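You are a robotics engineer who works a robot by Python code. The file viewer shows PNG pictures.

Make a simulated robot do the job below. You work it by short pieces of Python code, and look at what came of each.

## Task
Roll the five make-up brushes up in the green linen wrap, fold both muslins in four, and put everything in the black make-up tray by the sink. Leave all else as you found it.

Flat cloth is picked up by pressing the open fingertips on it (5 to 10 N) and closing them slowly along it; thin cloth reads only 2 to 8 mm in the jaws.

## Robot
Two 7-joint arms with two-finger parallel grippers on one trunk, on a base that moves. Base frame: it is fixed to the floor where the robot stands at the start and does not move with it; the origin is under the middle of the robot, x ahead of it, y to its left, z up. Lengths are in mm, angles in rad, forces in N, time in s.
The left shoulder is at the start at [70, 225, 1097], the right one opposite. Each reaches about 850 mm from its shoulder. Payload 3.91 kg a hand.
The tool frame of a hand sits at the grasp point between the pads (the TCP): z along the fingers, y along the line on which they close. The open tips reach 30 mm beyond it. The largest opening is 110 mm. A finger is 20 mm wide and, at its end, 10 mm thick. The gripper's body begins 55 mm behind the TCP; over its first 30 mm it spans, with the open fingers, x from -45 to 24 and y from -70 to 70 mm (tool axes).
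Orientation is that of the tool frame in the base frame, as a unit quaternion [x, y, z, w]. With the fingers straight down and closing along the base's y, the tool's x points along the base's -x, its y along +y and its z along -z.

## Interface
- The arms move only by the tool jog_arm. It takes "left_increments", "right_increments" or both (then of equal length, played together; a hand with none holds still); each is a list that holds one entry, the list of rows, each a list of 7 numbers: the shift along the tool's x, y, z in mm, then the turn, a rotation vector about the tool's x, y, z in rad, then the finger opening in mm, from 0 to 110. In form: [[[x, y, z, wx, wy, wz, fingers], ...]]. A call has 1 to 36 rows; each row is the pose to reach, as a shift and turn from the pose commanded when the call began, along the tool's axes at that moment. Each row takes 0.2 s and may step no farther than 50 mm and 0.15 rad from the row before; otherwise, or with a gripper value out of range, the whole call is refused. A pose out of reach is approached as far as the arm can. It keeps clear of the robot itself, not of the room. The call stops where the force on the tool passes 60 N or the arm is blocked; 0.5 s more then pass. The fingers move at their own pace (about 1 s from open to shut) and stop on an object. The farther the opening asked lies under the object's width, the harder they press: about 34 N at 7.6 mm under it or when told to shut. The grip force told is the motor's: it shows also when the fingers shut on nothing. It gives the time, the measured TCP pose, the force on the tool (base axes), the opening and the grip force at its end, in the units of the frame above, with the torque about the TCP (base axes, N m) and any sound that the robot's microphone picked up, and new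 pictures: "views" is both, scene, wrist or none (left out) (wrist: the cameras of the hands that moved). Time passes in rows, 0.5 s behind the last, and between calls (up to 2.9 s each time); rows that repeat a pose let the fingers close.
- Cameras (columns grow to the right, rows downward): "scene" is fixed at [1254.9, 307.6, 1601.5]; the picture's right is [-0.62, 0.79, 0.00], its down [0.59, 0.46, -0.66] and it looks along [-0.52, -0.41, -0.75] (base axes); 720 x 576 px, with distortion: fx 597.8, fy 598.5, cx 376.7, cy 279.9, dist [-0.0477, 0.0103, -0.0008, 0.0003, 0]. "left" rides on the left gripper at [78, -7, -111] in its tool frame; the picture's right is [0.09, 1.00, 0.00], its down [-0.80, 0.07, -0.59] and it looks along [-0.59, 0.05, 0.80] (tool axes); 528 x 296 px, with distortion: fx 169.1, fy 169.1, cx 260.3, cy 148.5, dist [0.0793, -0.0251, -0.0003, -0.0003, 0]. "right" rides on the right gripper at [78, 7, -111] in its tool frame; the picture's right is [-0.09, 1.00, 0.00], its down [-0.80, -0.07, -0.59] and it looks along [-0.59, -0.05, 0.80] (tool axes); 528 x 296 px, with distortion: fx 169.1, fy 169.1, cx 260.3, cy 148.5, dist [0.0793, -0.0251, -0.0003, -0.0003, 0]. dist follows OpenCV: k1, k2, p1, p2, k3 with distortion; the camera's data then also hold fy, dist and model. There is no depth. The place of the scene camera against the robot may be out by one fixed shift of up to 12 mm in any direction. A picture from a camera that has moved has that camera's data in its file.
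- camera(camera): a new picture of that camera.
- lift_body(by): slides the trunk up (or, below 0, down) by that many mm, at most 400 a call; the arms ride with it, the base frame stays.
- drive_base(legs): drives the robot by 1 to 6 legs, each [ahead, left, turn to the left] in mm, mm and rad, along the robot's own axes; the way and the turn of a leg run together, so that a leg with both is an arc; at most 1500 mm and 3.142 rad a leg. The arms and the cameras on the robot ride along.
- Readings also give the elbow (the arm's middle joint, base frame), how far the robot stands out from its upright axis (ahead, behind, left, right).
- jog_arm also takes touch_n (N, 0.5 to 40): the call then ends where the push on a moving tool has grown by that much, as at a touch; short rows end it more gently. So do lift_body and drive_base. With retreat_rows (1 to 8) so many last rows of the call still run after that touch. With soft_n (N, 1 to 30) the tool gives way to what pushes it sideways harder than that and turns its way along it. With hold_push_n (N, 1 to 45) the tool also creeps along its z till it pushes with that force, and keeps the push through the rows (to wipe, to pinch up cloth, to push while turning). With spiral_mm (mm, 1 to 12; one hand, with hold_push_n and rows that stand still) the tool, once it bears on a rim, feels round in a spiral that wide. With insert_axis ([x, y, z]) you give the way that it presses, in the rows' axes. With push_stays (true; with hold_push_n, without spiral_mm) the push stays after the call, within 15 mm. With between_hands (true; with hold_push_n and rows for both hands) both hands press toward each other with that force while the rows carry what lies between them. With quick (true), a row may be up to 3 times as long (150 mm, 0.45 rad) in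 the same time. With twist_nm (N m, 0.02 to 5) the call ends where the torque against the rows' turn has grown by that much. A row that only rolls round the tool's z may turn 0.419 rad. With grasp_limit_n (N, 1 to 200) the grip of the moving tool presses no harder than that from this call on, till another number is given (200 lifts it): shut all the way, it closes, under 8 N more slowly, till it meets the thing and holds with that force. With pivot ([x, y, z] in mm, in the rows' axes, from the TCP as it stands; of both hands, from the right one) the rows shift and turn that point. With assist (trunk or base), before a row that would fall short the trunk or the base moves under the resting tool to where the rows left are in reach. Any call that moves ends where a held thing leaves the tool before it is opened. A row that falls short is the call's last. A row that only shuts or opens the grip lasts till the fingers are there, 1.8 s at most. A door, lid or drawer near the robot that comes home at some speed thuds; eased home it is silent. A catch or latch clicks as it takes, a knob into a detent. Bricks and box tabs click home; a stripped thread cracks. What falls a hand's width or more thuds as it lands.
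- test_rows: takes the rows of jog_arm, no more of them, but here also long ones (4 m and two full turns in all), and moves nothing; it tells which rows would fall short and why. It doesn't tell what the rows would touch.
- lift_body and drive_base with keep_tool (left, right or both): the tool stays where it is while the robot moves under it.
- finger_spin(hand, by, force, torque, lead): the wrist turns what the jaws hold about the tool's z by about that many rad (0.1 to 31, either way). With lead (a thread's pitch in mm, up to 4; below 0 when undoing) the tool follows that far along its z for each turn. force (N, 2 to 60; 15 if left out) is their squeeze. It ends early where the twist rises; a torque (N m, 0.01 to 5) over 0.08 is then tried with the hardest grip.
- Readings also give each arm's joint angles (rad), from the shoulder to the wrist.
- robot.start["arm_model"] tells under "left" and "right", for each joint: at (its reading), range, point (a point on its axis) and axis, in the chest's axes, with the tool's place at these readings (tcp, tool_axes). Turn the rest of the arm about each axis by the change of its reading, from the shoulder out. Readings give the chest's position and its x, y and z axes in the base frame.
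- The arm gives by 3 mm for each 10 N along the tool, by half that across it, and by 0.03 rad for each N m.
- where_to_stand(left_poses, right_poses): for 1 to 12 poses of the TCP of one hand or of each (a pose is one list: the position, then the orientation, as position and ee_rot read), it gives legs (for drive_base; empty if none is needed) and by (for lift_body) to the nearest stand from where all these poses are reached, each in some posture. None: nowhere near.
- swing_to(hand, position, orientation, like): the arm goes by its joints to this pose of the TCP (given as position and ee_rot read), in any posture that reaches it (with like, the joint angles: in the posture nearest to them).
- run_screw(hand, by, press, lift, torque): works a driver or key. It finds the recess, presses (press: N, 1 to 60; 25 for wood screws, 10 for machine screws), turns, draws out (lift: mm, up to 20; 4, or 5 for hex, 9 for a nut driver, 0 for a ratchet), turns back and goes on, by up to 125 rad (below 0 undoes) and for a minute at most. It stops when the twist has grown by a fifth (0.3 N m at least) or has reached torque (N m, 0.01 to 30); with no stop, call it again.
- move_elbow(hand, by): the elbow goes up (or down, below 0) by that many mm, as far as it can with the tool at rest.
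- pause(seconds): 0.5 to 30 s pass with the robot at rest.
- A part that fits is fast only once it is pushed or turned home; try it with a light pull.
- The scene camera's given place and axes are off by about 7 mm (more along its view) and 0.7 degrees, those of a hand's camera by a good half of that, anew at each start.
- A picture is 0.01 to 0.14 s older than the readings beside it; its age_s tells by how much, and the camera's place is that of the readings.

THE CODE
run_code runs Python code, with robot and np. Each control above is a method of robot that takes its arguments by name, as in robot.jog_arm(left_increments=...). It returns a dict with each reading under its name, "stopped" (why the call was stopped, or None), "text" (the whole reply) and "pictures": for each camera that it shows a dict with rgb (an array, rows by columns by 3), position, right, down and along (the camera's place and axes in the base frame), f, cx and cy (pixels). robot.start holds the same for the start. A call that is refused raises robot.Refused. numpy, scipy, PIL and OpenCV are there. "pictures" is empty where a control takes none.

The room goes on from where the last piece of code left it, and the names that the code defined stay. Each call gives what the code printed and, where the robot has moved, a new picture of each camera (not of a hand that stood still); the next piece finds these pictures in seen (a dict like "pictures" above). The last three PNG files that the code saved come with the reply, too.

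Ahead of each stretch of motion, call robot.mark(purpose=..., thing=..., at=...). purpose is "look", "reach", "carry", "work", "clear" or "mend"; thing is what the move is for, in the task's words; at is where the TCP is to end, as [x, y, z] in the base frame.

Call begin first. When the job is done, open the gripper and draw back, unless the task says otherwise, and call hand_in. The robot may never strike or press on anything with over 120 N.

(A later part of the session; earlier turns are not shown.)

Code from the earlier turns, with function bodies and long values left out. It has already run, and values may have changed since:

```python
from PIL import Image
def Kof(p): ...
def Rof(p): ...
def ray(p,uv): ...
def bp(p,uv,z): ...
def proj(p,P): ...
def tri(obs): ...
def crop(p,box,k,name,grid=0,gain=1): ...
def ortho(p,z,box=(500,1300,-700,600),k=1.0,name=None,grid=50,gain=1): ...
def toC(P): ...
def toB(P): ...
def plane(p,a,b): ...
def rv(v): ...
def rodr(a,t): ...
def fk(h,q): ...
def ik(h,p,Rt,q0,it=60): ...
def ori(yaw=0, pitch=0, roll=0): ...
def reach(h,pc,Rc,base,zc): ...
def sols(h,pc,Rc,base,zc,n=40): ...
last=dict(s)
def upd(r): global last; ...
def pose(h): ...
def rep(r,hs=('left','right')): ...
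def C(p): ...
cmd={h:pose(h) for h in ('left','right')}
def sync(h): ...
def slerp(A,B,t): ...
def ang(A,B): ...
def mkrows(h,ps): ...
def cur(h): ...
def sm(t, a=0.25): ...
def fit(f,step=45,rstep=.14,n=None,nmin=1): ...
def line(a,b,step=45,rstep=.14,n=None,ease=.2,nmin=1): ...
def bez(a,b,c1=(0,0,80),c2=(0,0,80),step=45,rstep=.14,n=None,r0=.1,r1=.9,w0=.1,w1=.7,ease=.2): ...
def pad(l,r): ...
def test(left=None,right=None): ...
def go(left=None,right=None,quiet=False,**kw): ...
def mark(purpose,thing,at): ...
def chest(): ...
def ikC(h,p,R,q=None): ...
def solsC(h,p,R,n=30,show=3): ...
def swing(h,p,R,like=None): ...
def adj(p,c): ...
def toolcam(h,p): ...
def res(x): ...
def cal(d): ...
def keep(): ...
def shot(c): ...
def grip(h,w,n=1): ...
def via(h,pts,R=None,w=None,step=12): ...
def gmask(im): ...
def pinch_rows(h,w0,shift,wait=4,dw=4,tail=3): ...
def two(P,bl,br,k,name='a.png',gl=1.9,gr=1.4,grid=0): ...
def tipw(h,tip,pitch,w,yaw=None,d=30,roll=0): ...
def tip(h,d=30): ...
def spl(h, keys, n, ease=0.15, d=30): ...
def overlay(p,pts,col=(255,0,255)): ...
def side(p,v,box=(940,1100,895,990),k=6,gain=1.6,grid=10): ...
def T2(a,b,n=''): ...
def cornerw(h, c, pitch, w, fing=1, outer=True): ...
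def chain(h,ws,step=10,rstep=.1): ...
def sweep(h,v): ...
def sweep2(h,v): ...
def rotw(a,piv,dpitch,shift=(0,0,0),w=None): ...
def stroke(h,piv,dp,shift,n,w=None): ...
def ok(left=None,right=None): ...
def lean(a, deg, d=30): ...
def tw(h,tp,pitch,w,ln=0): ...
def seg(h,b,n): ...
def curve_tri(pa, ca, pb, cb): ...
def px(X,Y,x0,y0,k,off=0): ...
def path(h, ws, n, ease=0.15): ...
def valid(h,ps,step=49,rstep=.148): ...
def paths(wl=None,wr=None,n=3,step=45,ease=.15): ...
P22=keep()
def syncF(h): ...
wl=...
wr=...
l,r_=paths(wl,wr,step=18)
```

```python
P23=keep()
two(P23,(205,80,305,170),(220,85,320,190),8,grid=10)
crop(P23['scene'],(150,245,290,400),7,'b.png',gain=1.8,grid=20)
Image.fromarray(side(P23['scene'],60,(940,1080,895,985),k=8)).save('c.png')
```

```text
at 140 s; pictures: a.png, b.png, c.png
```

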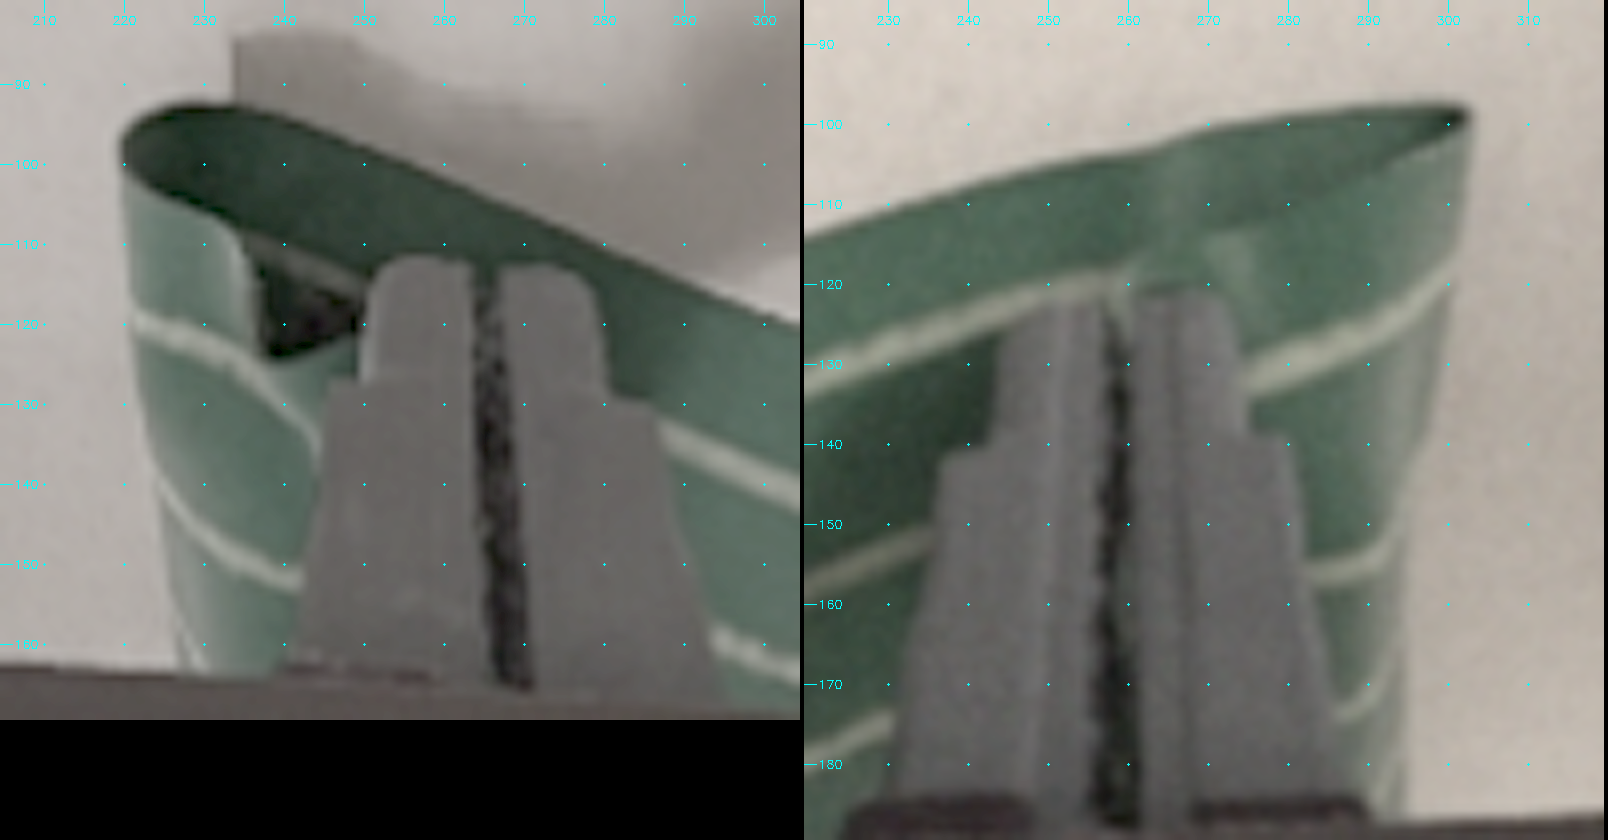

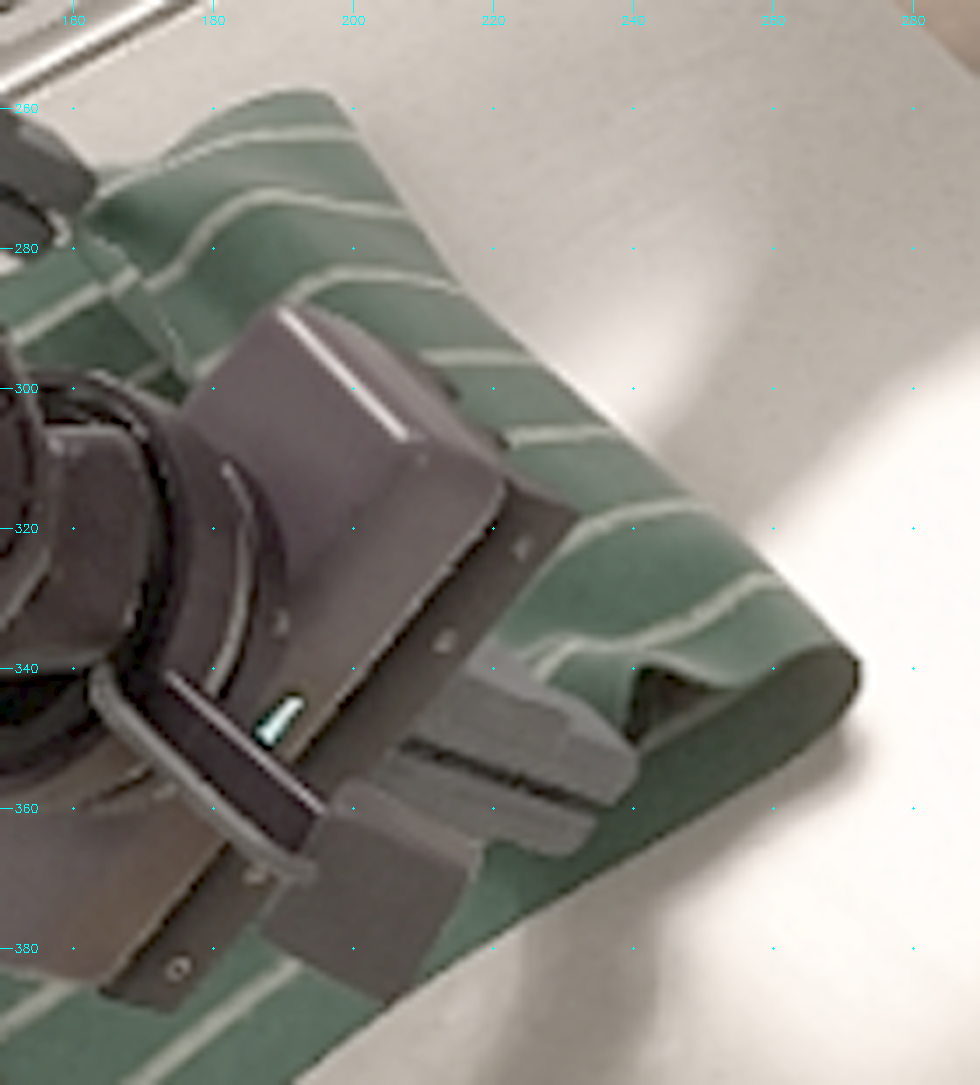

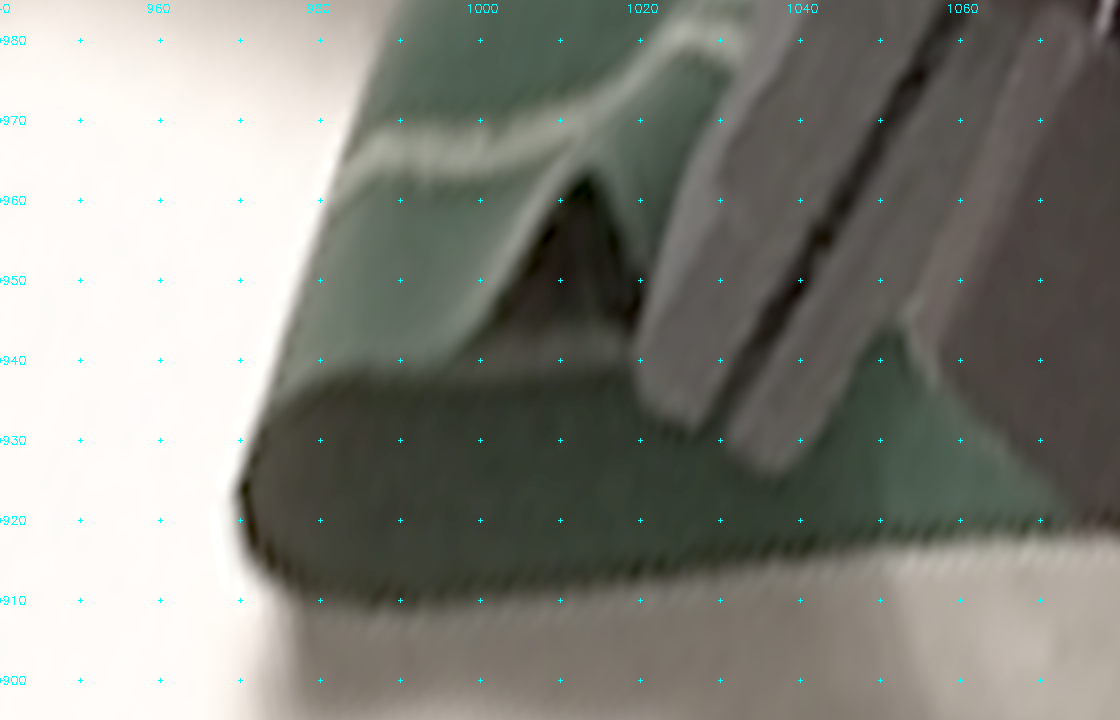

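```python
sync('left');sync('right')
r=go([tw('left',(1029,53,935),-30,12,2)],[tw('right',(1029,-149,937),-30,12)],quiet=True)
wl=[tw('left',(1042,53,929),-24,16,1),tw('left',(1062,52,926),-14,18),tw('left',(1095,42,934),-3,20),tw('left',(1115,35,936),0,20)]
wr=[tw('right',(1042,-149,930),-24,16),tw('right',(1062,-148,927),-14,18),tw('right',(1092,-143,934),-3,20),tw('right',(1108,-138,936),0,20)]
l,r_=paths(wl,wr,step=16)
if ok(l,r_):
    mark('work','green linen wrap',l[-1][0]); r=go(l,r_)
```

```text
t 143.1 stopped None
  left [1115.1   35.   965.3] z [-0.    0.01 -1.  ] x [0.   1.   0.01] F [-1.4  1.2  0.1] w 18.1 gf 0.0 q [ 1.94  0.4  -2.22  1.52 -1.09  0.35  1.09]
  right [1108.3 -138.4  965. ] z [-0.01 -0.   -1.  ] x [-0. -1.  0.] F [ 0.3 -0.1  0.4] w 19.2 gf 0.0 q [ 1.94  0.06 -2.24  1.38 -1.01  0.48  1.33]
at 143 s; pictures: scene, right, left
```

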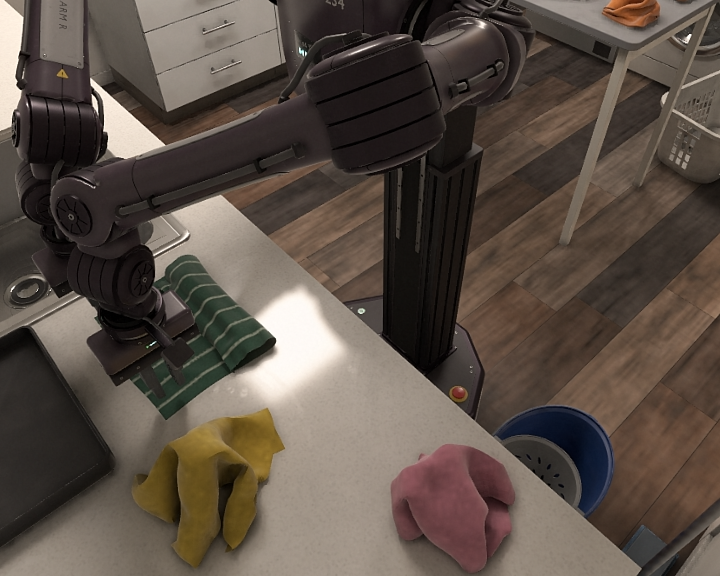

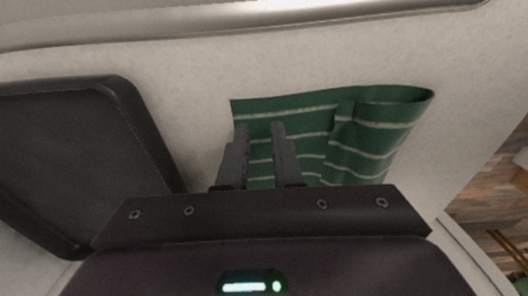

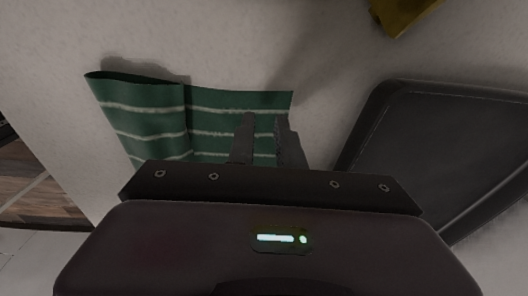

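```python
P24=keep()
two(P24,(110,50,300,175),(230,55,420,190),4,grid=20)
crop(P24['scene'],(150,245,290,400),7,'b.png',gain=1.8,grid=20)
a=ortho(P24['left'],909,box=(930,1170,-60,90),k=4,grid=20,gain=1.8)
b=ortho(P24['right'],909,box=(930,1170,-190,-40),k=4,grid=20,gain=1.3)
Image.fromarray(np.hstack([a,b])).save('c.png')
```

```text
at 143 s; pictures: a.png, b.png, c.png
```

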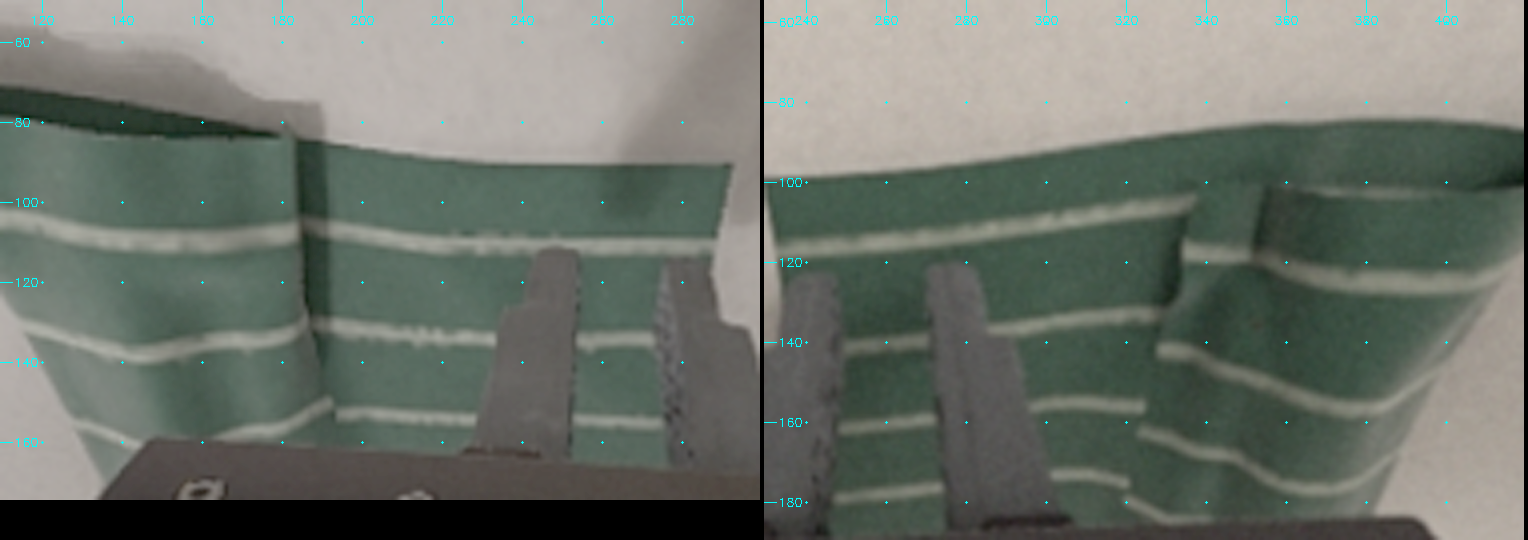

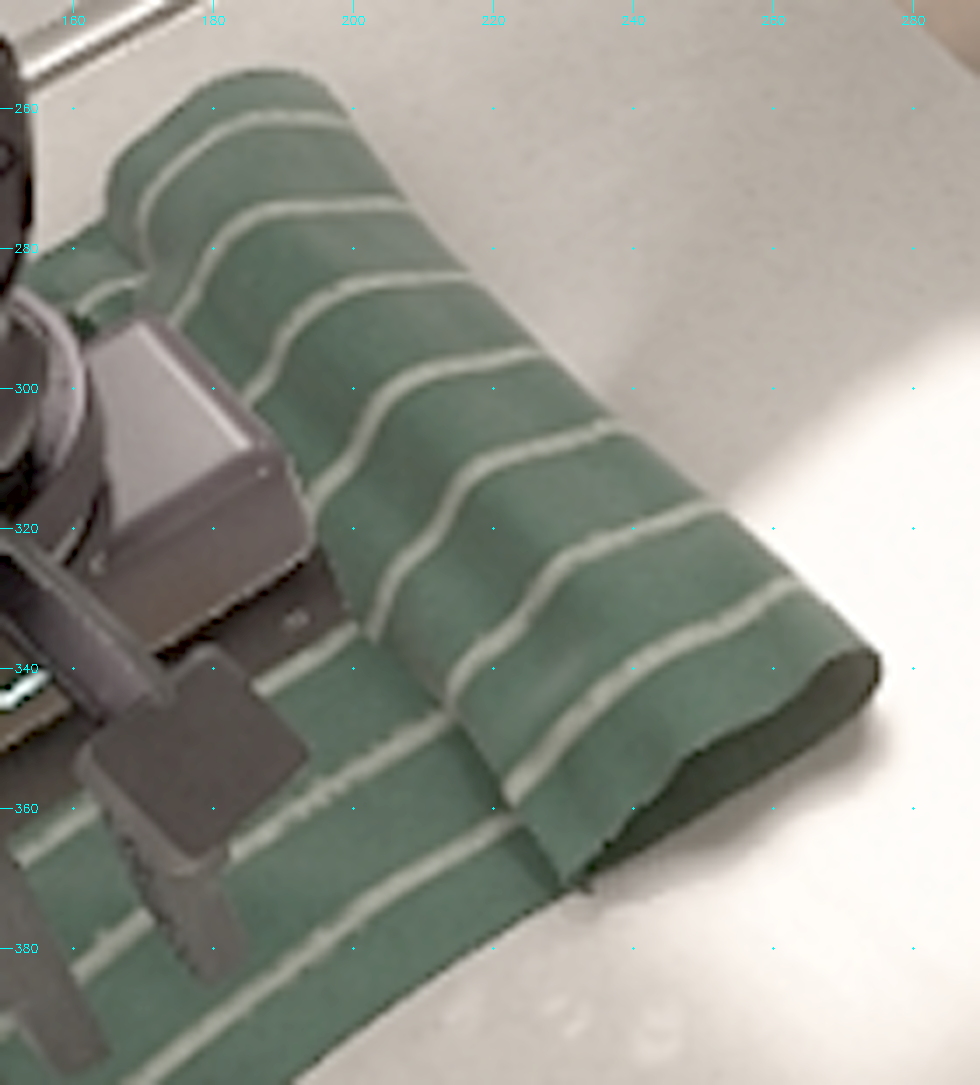

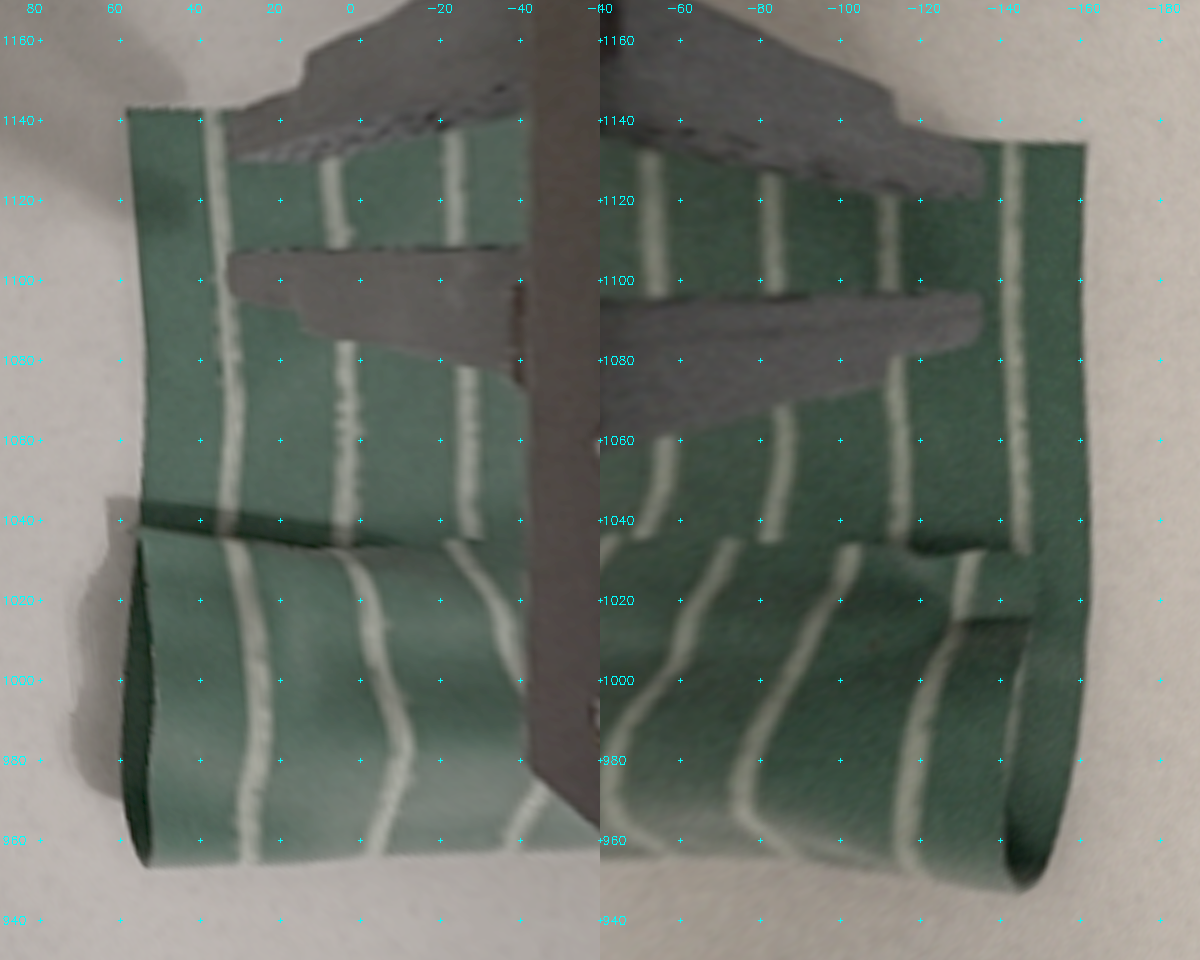

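```python
sync('left');sync('right')
def nearw(h,u,v,z,w=20): return tw(h,(u+10+w/2,v,z),0,w)
wl=[nearw('left',1060,22,920),nearw('left',1042,20,913),nearw('left',1023.5,20,913)]
wr=[nearw('right',1060,-112,920),nearw('right',1042,-105,913),nearw('right',1027.5,-105,913)]
l,r_=paths(wl,wr,step=14,ease=.3)
if ok(l,r_):
    mark('work','green linen wrap',l[-1][0]); r=go(l,r_)
    l,r_=paths([nearw('left',1045,22,918),tw('left',(1110,32,926),0,20),tw('left',(1129,35,917),0,20)],[nearw('right',1047,-108,918),tw('right',(1104,-132,926),0,20),tw('right',(1121,-138,917),0,20)],step=20)
    if ok(l,r_):
        mark('reach','green linen wrap',l[-1][0]); r=go(l,r_)
```

```text
t 145.1 stopped None
  left [1042.8   20.2  943. ] z [ 0.01 -0.   -1.  ] x [ 0.  1. -0.] F [-0.2 -0.3 -0.8] w 18.1 gf 0.0 q [ 1.93  0.49 -2.19  1.81 -1.07  0.19  1.27]
  right [1047.3 -105.2  943.1] z [ 0.01  0.   -1.  ] x [ 0. -1. -0.] F [ 1.7 -0.2  0.6] w 19.1 gf 0.1 q [ 1.92  0.06 -2.17  1.57 -0.99  0.34  1.51]
t 146.8 stopped None
  left [1128.6   35.6  947.6] z [ 0.01 -0.   -1.  ] x [ 0.  1. -0.] F [-1.9 -0.1 -0.4] w 18.1 gf 0.1 q [ 1.86  0.4  -2.18  1.43 -1.11  0.32  1.03]
  right [1121.1 -138.4  947.9] z [ 0.  0. -1.] x [ 0.01 -1.   -0.  ] F [-1.9 -0.8  0.5] w 19.2 gf 0.0 q [ 1.89  0.04 -2.25  1.32 -0.99  0.46  1.3 ]
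at 147 s; pictures: scene, right, left
```

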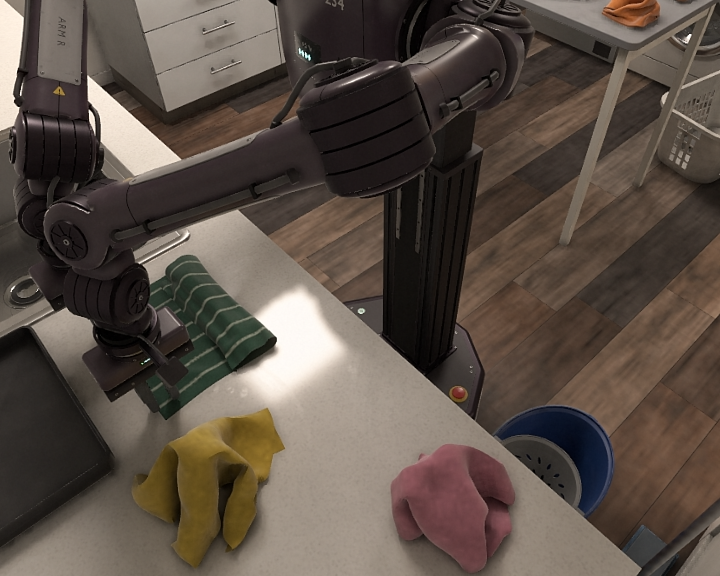

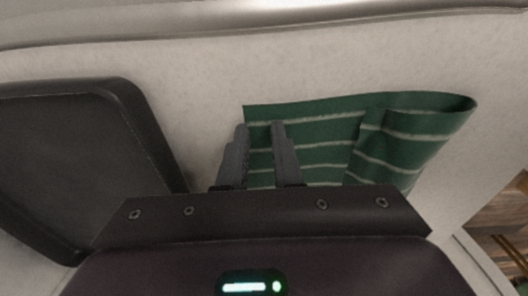

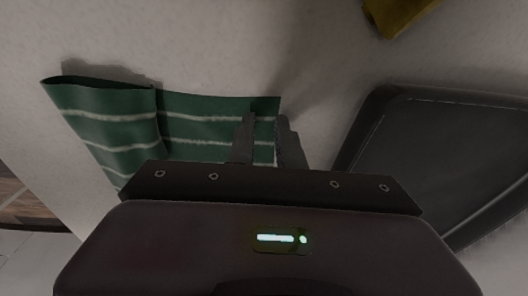

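```python
P25=keep()
two(P25,(50,50,300,175),(230,55,460,190),3,grid=20)
crop(P25['scene'],(150,245,290,400),7,'b.png',gain=1.8,grid=20)
a=ortho(P25['left'],909,box=(930,1170,-60,90),k=4,grid=20,gain=1.8)
b=ortho(P25['right'],909,box=(930,1170,-190,-40),k=4,grid=20,gain=1.3)
Image.fromarray(np.hstack([a,b])).save('c.png')
```

```text
at 147 s; pictures: a.png, b.png, c.png
```

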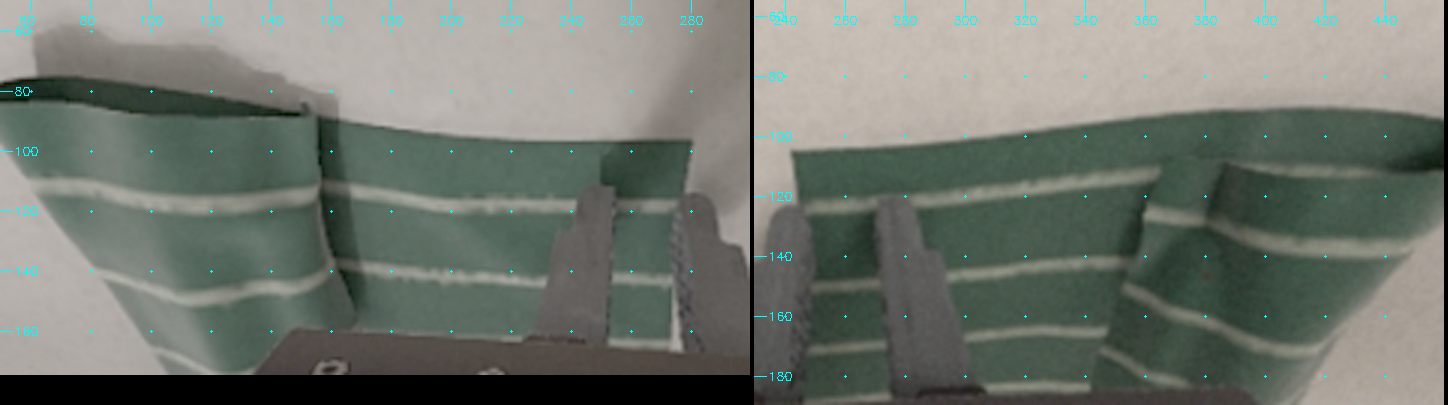

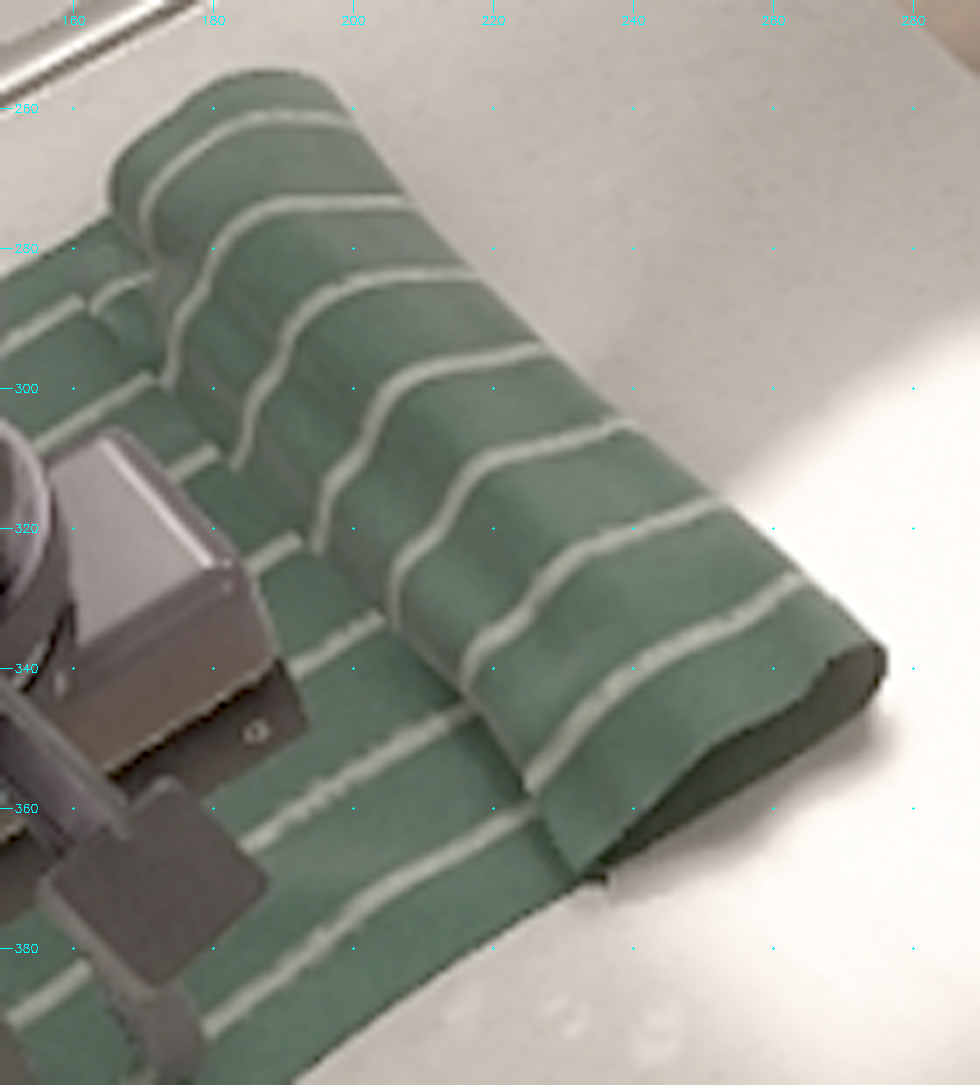

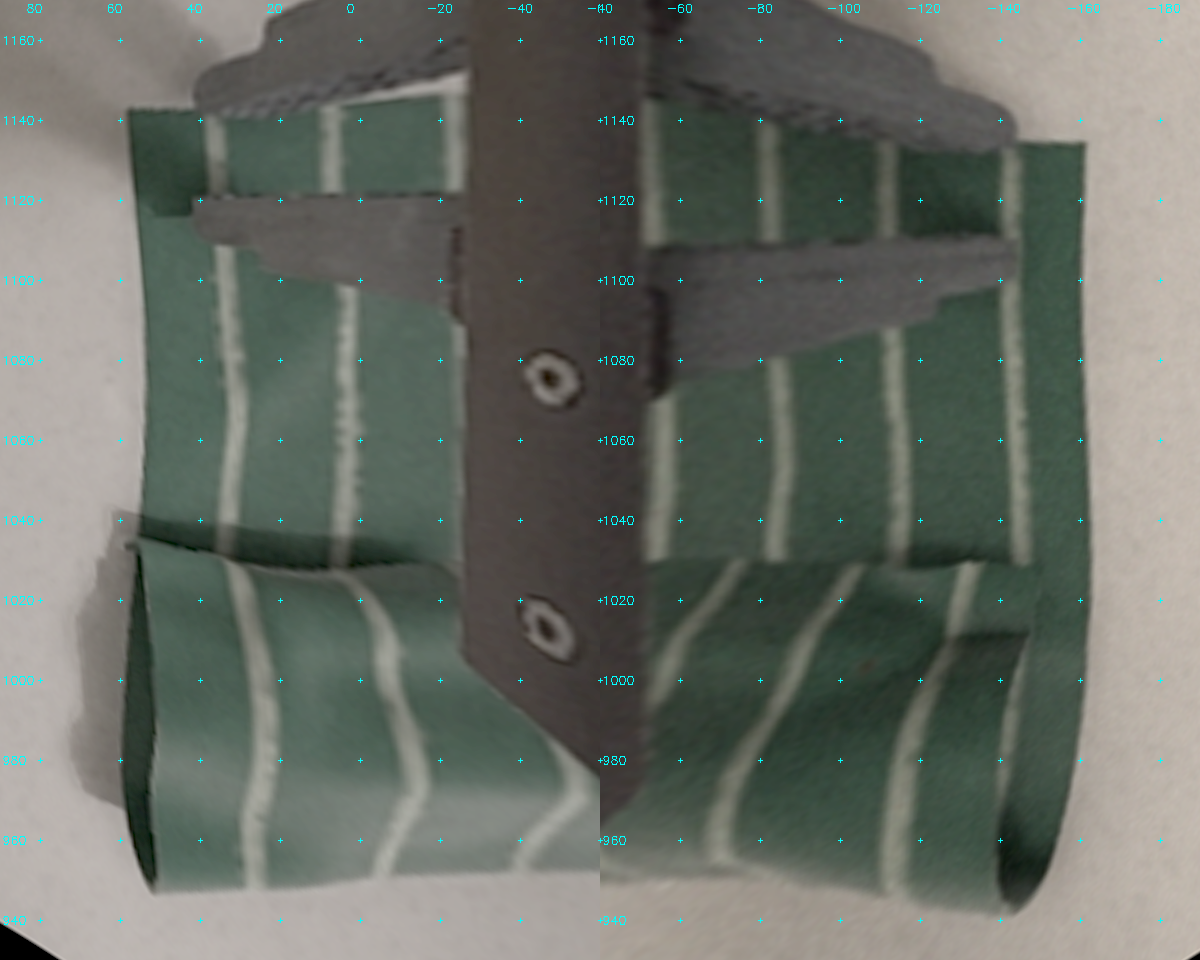

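```python
sync('left');sync('right')
mark('work','green linen wrap',(1121,35,941))
r=go(line(cur('left'),tw('left',(1129,35,912),0,20),n=1,ease=0),line(cur('right'),tw('right',(1120.5,-138,912),0,20),n=1,ease=0),quiet=True)
r=go(pinch_rows('left',20,(-8,0,0),wait=3,dw=4,tail=2),pinch_rows('right',20,(-8,0,0),wait=3,dw=4,tail=2),hold_push_n=6,grasp_limit_n=20)
syncF('left');syncF('right')
```

```text
t 149.8 stopped None
  left [1121.9   33.4  941.4] z [-0. -0. -1.] x [-0.01  1.   -0.  ] F [ 1.4 -0.5  6.4] w 1.6 gf 21.5 q [ 1.84  0.4  -2.17  1.44 -1.11  0.31  1.05]
  right [1112.7 -136.5  941.9] z [ 0.01  0.   -1.  ] x [ 0. -1. -0.] F [ 1.5 -0.   5.3] w 1.8 gf 21.2 q [ 1.88  0.05 -2.24  1.34 -0.99  0.44  1.31]
at 150 s; pictures: scene, right, left
```

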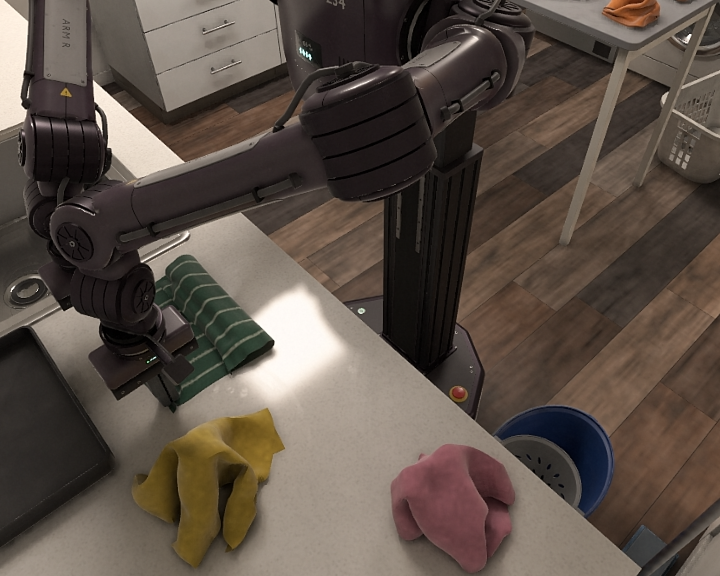

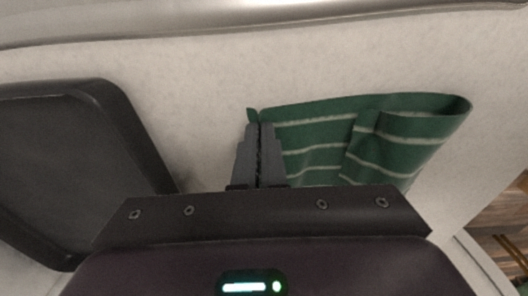

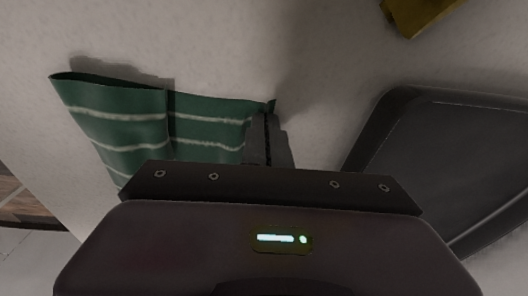

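```python
wl=[tw('left',(1114,34,940),2,0),tw('left',(1092,35,978),6,0),tw('left',(1056,36,1002),10,0),tw('left',(1020,37,1006),15,0),tw('left',(985,38,995),20,0),tw('left',(962,38,972),25,0),tw('left',(955,38,950),28,0),tw('left',(956,38,934),30,0)]
wr=[tw('right',(1105,-137,938),2,0),tw('right',(1086,-136,972),6,0),tw('right',(1053,-135,994),10,0),tw('right',(1020,-134,998),15,0),tw('right',(988,-133,988),20,0),tw('right',(968,-132,968),25,0),tw('right',(961,-132,950),28,0),tw('right',(960,-132,938),30,0)]
l,r_=paths(wl,wr,step=18);print(len(l))
if ok(l,r_):
    mark('work','green linen wrap',l[-1][0]); r=go(l,r_)
```

```text
19
t 154.0 stopped None
  left [940.2  40.5 960. ] z [ 0.5  -0.   -0.87] x [ 0.01  1.   -0.  ] F [ 0.4 -1.   2. ] w 1.6 gf 21.5 q [ 1.95  0.67 -2.22  2.48 -1.16 -0.64  1.71]
  right [ 944.7 -131.7  964.2] z [ 0.5  -0.   -0.87] x [-0. -1.  0.] F [ 2.3 -0.4 -0.6] w 1.7 gf 20.8 q [ 2.05 -0.   -2.11  2.23 -1.16 -0.36  2.17]
at 154 s; pictures: scene, right, left
```

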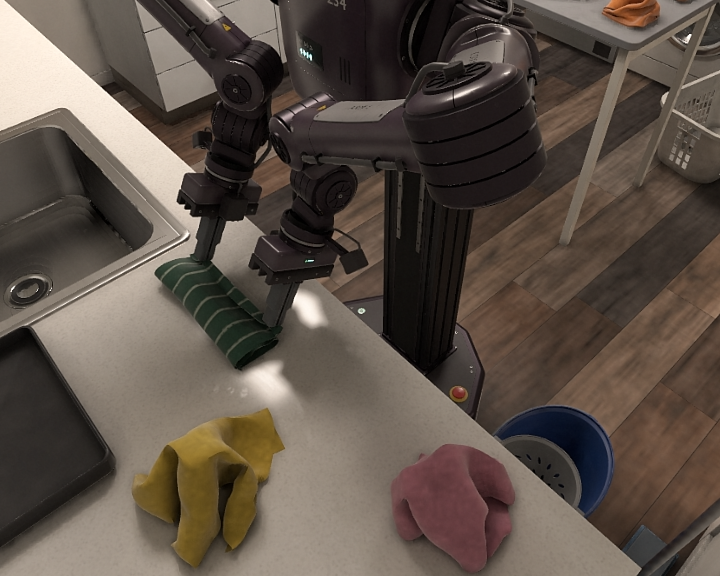

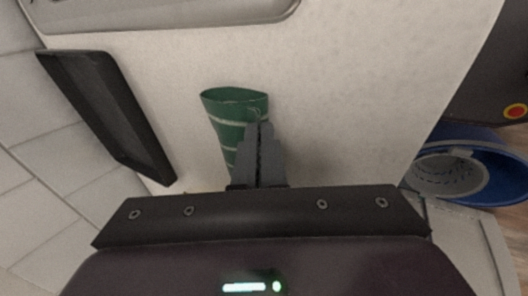

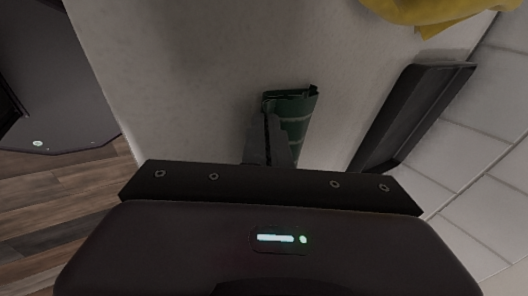

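```python
P26=keep()
two(P26,(230,70,350,180),(170,70,290,195),7,grid=10)
crop(P26['scene'],(150,235,300,390),7,'b.png',gain=1.8,grid=20)
```

```text
at 154 s; pictures: a.png, b.png
```

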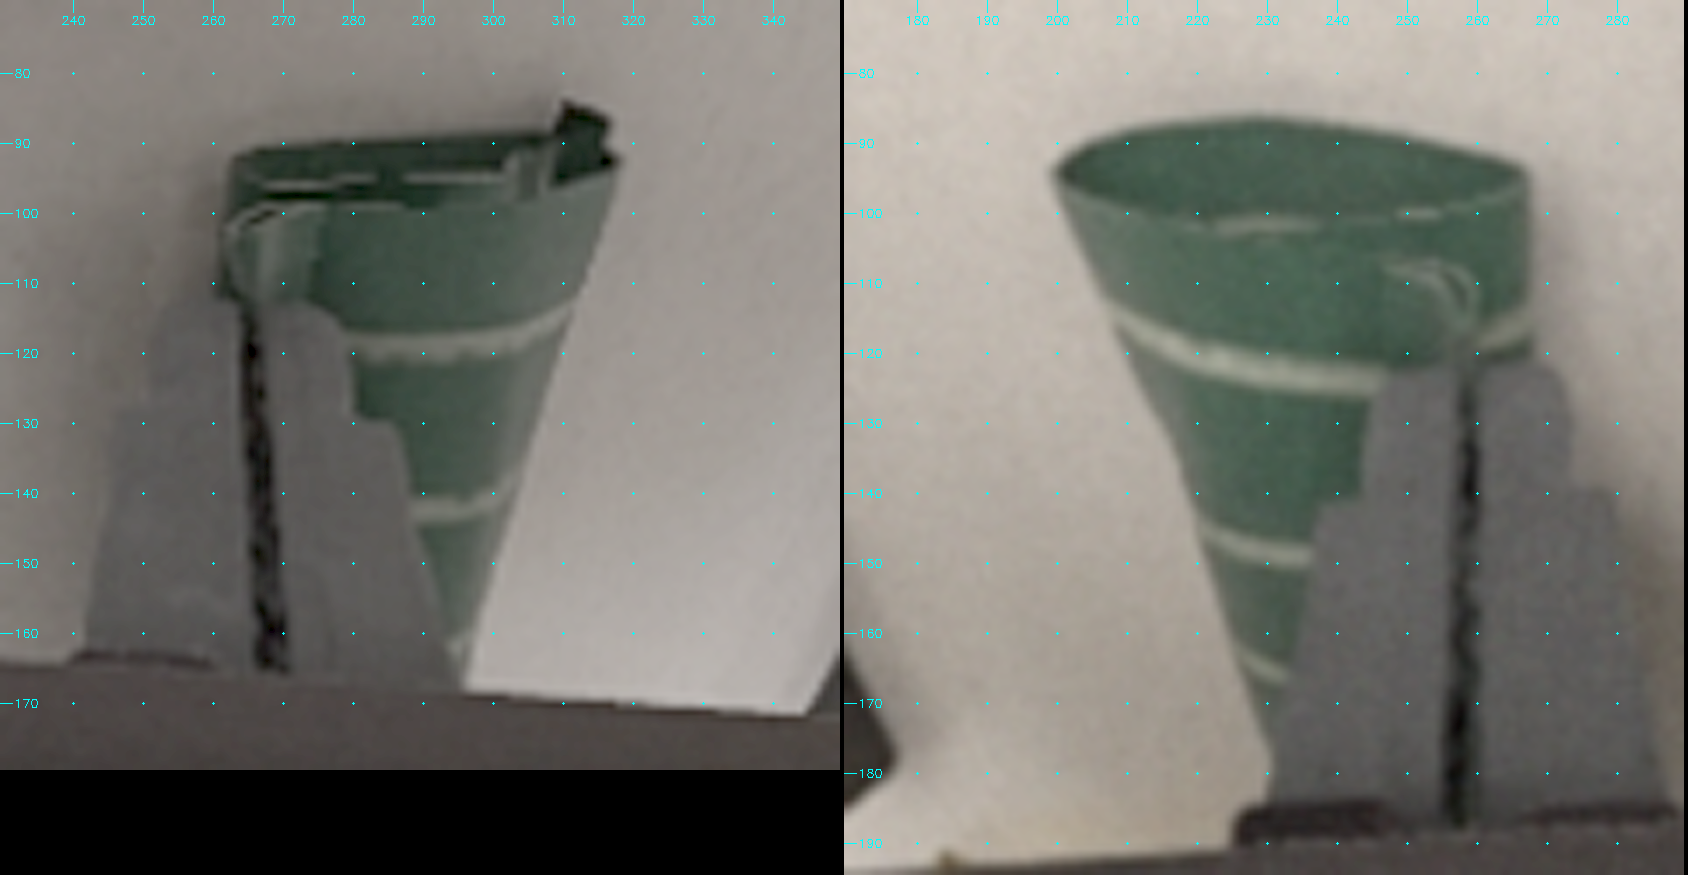

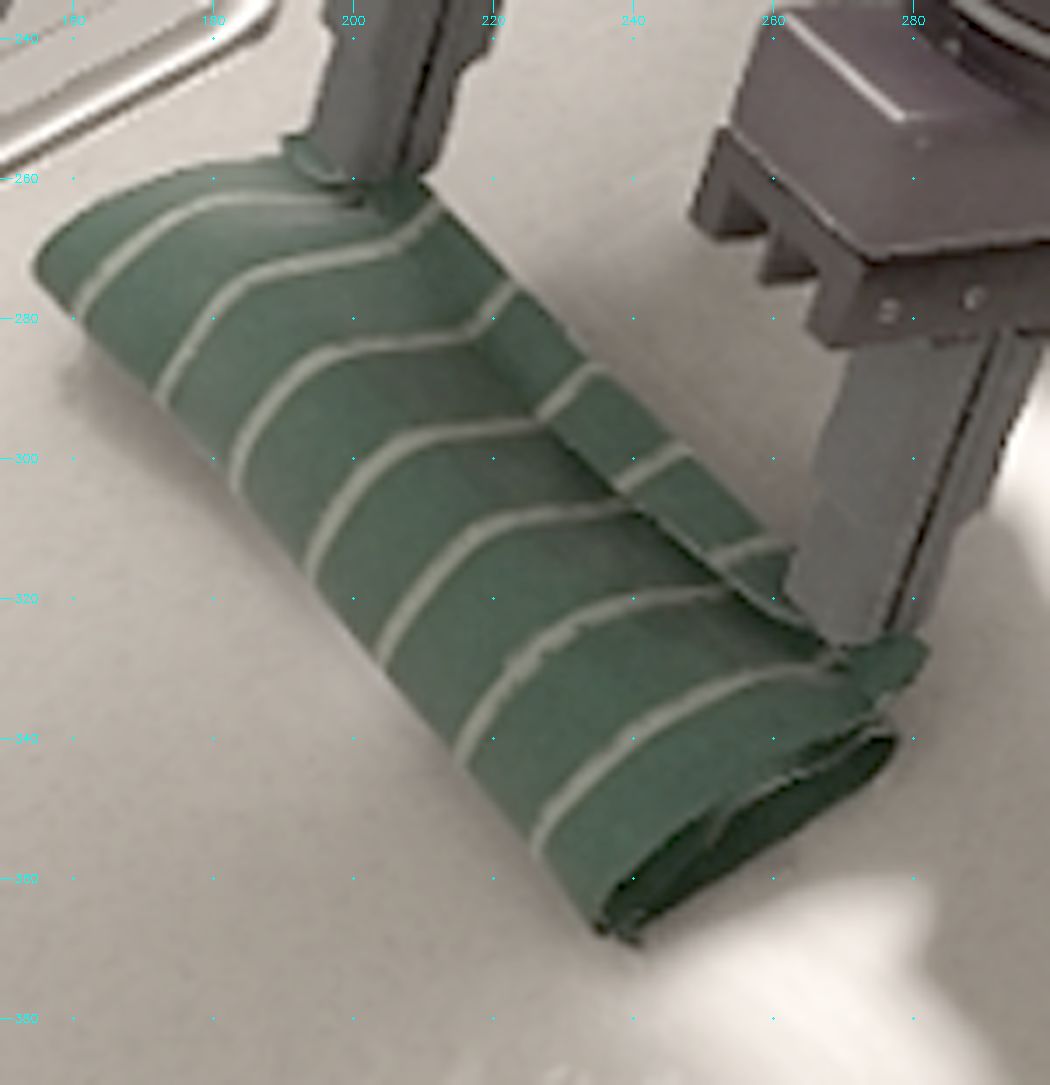

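```python
sync('left');sync('right')
wl=[tw('left',(951,40,931),24,14),tw('left',(943,40,922),14,16),tw('left',(925,40,919),4,18),tw('left',(912,40,930),0,18)]
wr=[tw('right',(955,-132,935),25,14),tw('right',(947,-132,924),15,16),tw('right',(927,-132,919),4,18),tw('right',(912,-132,930),0,18)]
l,r_=paths(wl[1:],wr[1:],step=10)
l0,r0=[tw('left',(953,40,932),27,13)],[tw('right',(957,-132,936),28,13)]
l=l0*2+[(p,R,max(w,14)) for p,R,w in l[1:]];r_=r0*2+[(p,R,max(w,14)) for p,R,w in r_[1:]]
if ok(l,r_):
    mark('clear','green linen wrap',l[-1][0]); r=go(l,r_)
```

```text
t 158.5 stopped None
  left [912.   39.  959.6] z [ 0.  0. -1.] x [0. 1. 0.] F [-0.1 -1.  -0.5] w 17.4 gf 0.0 q [ 1.98  0.73 -2.13  2.31 -1.17  0.03  1.51]
  right [ 912.  -133.   959.9] z [ 0.  0. -1.] x [-0. -1. -0.] F [ 1.1 -1.  -0.9] w 16.6 gf 0.0 q [ 1.99  0.21 -2.06  2.11 -1.03  0.15  1.84]
at 158 s; pictures: scene, right, left
```

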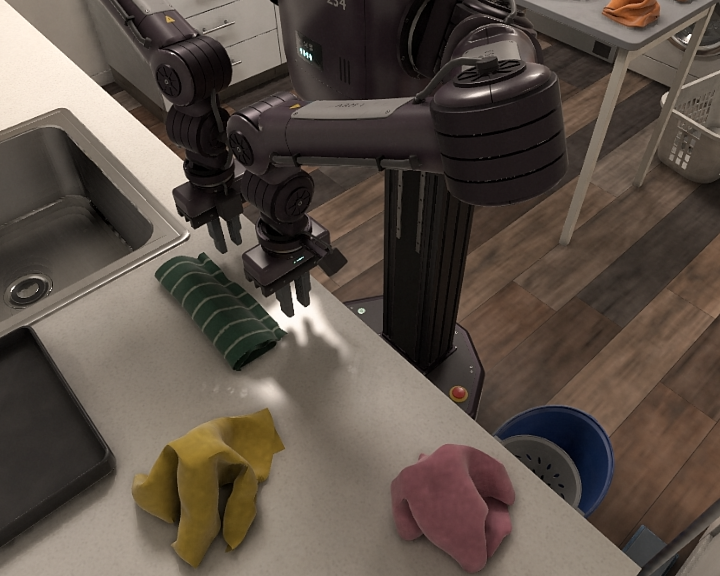

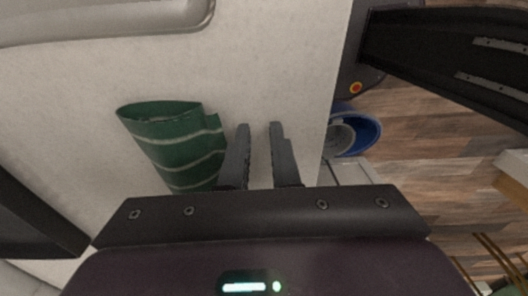

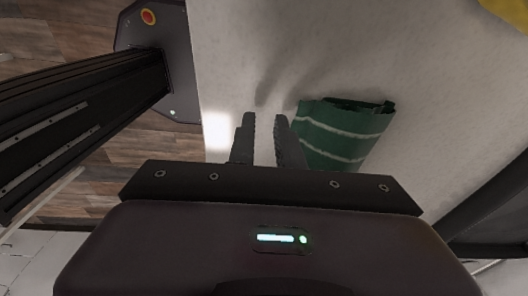

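```python
P27=keep()
two(P27,(260,60,420,190),(110,60,270,195),5,grid=20)
crop(P27['scene'],(150,235,300,390),7,'b.png',gain=1.8,grid=20)
Image.fromarray(side(P27['scene'],55,(920,1060,895,985),k=8)).save('c.png')
```

```text
at 158 s; pictures: a.png, b.png, c.png
```

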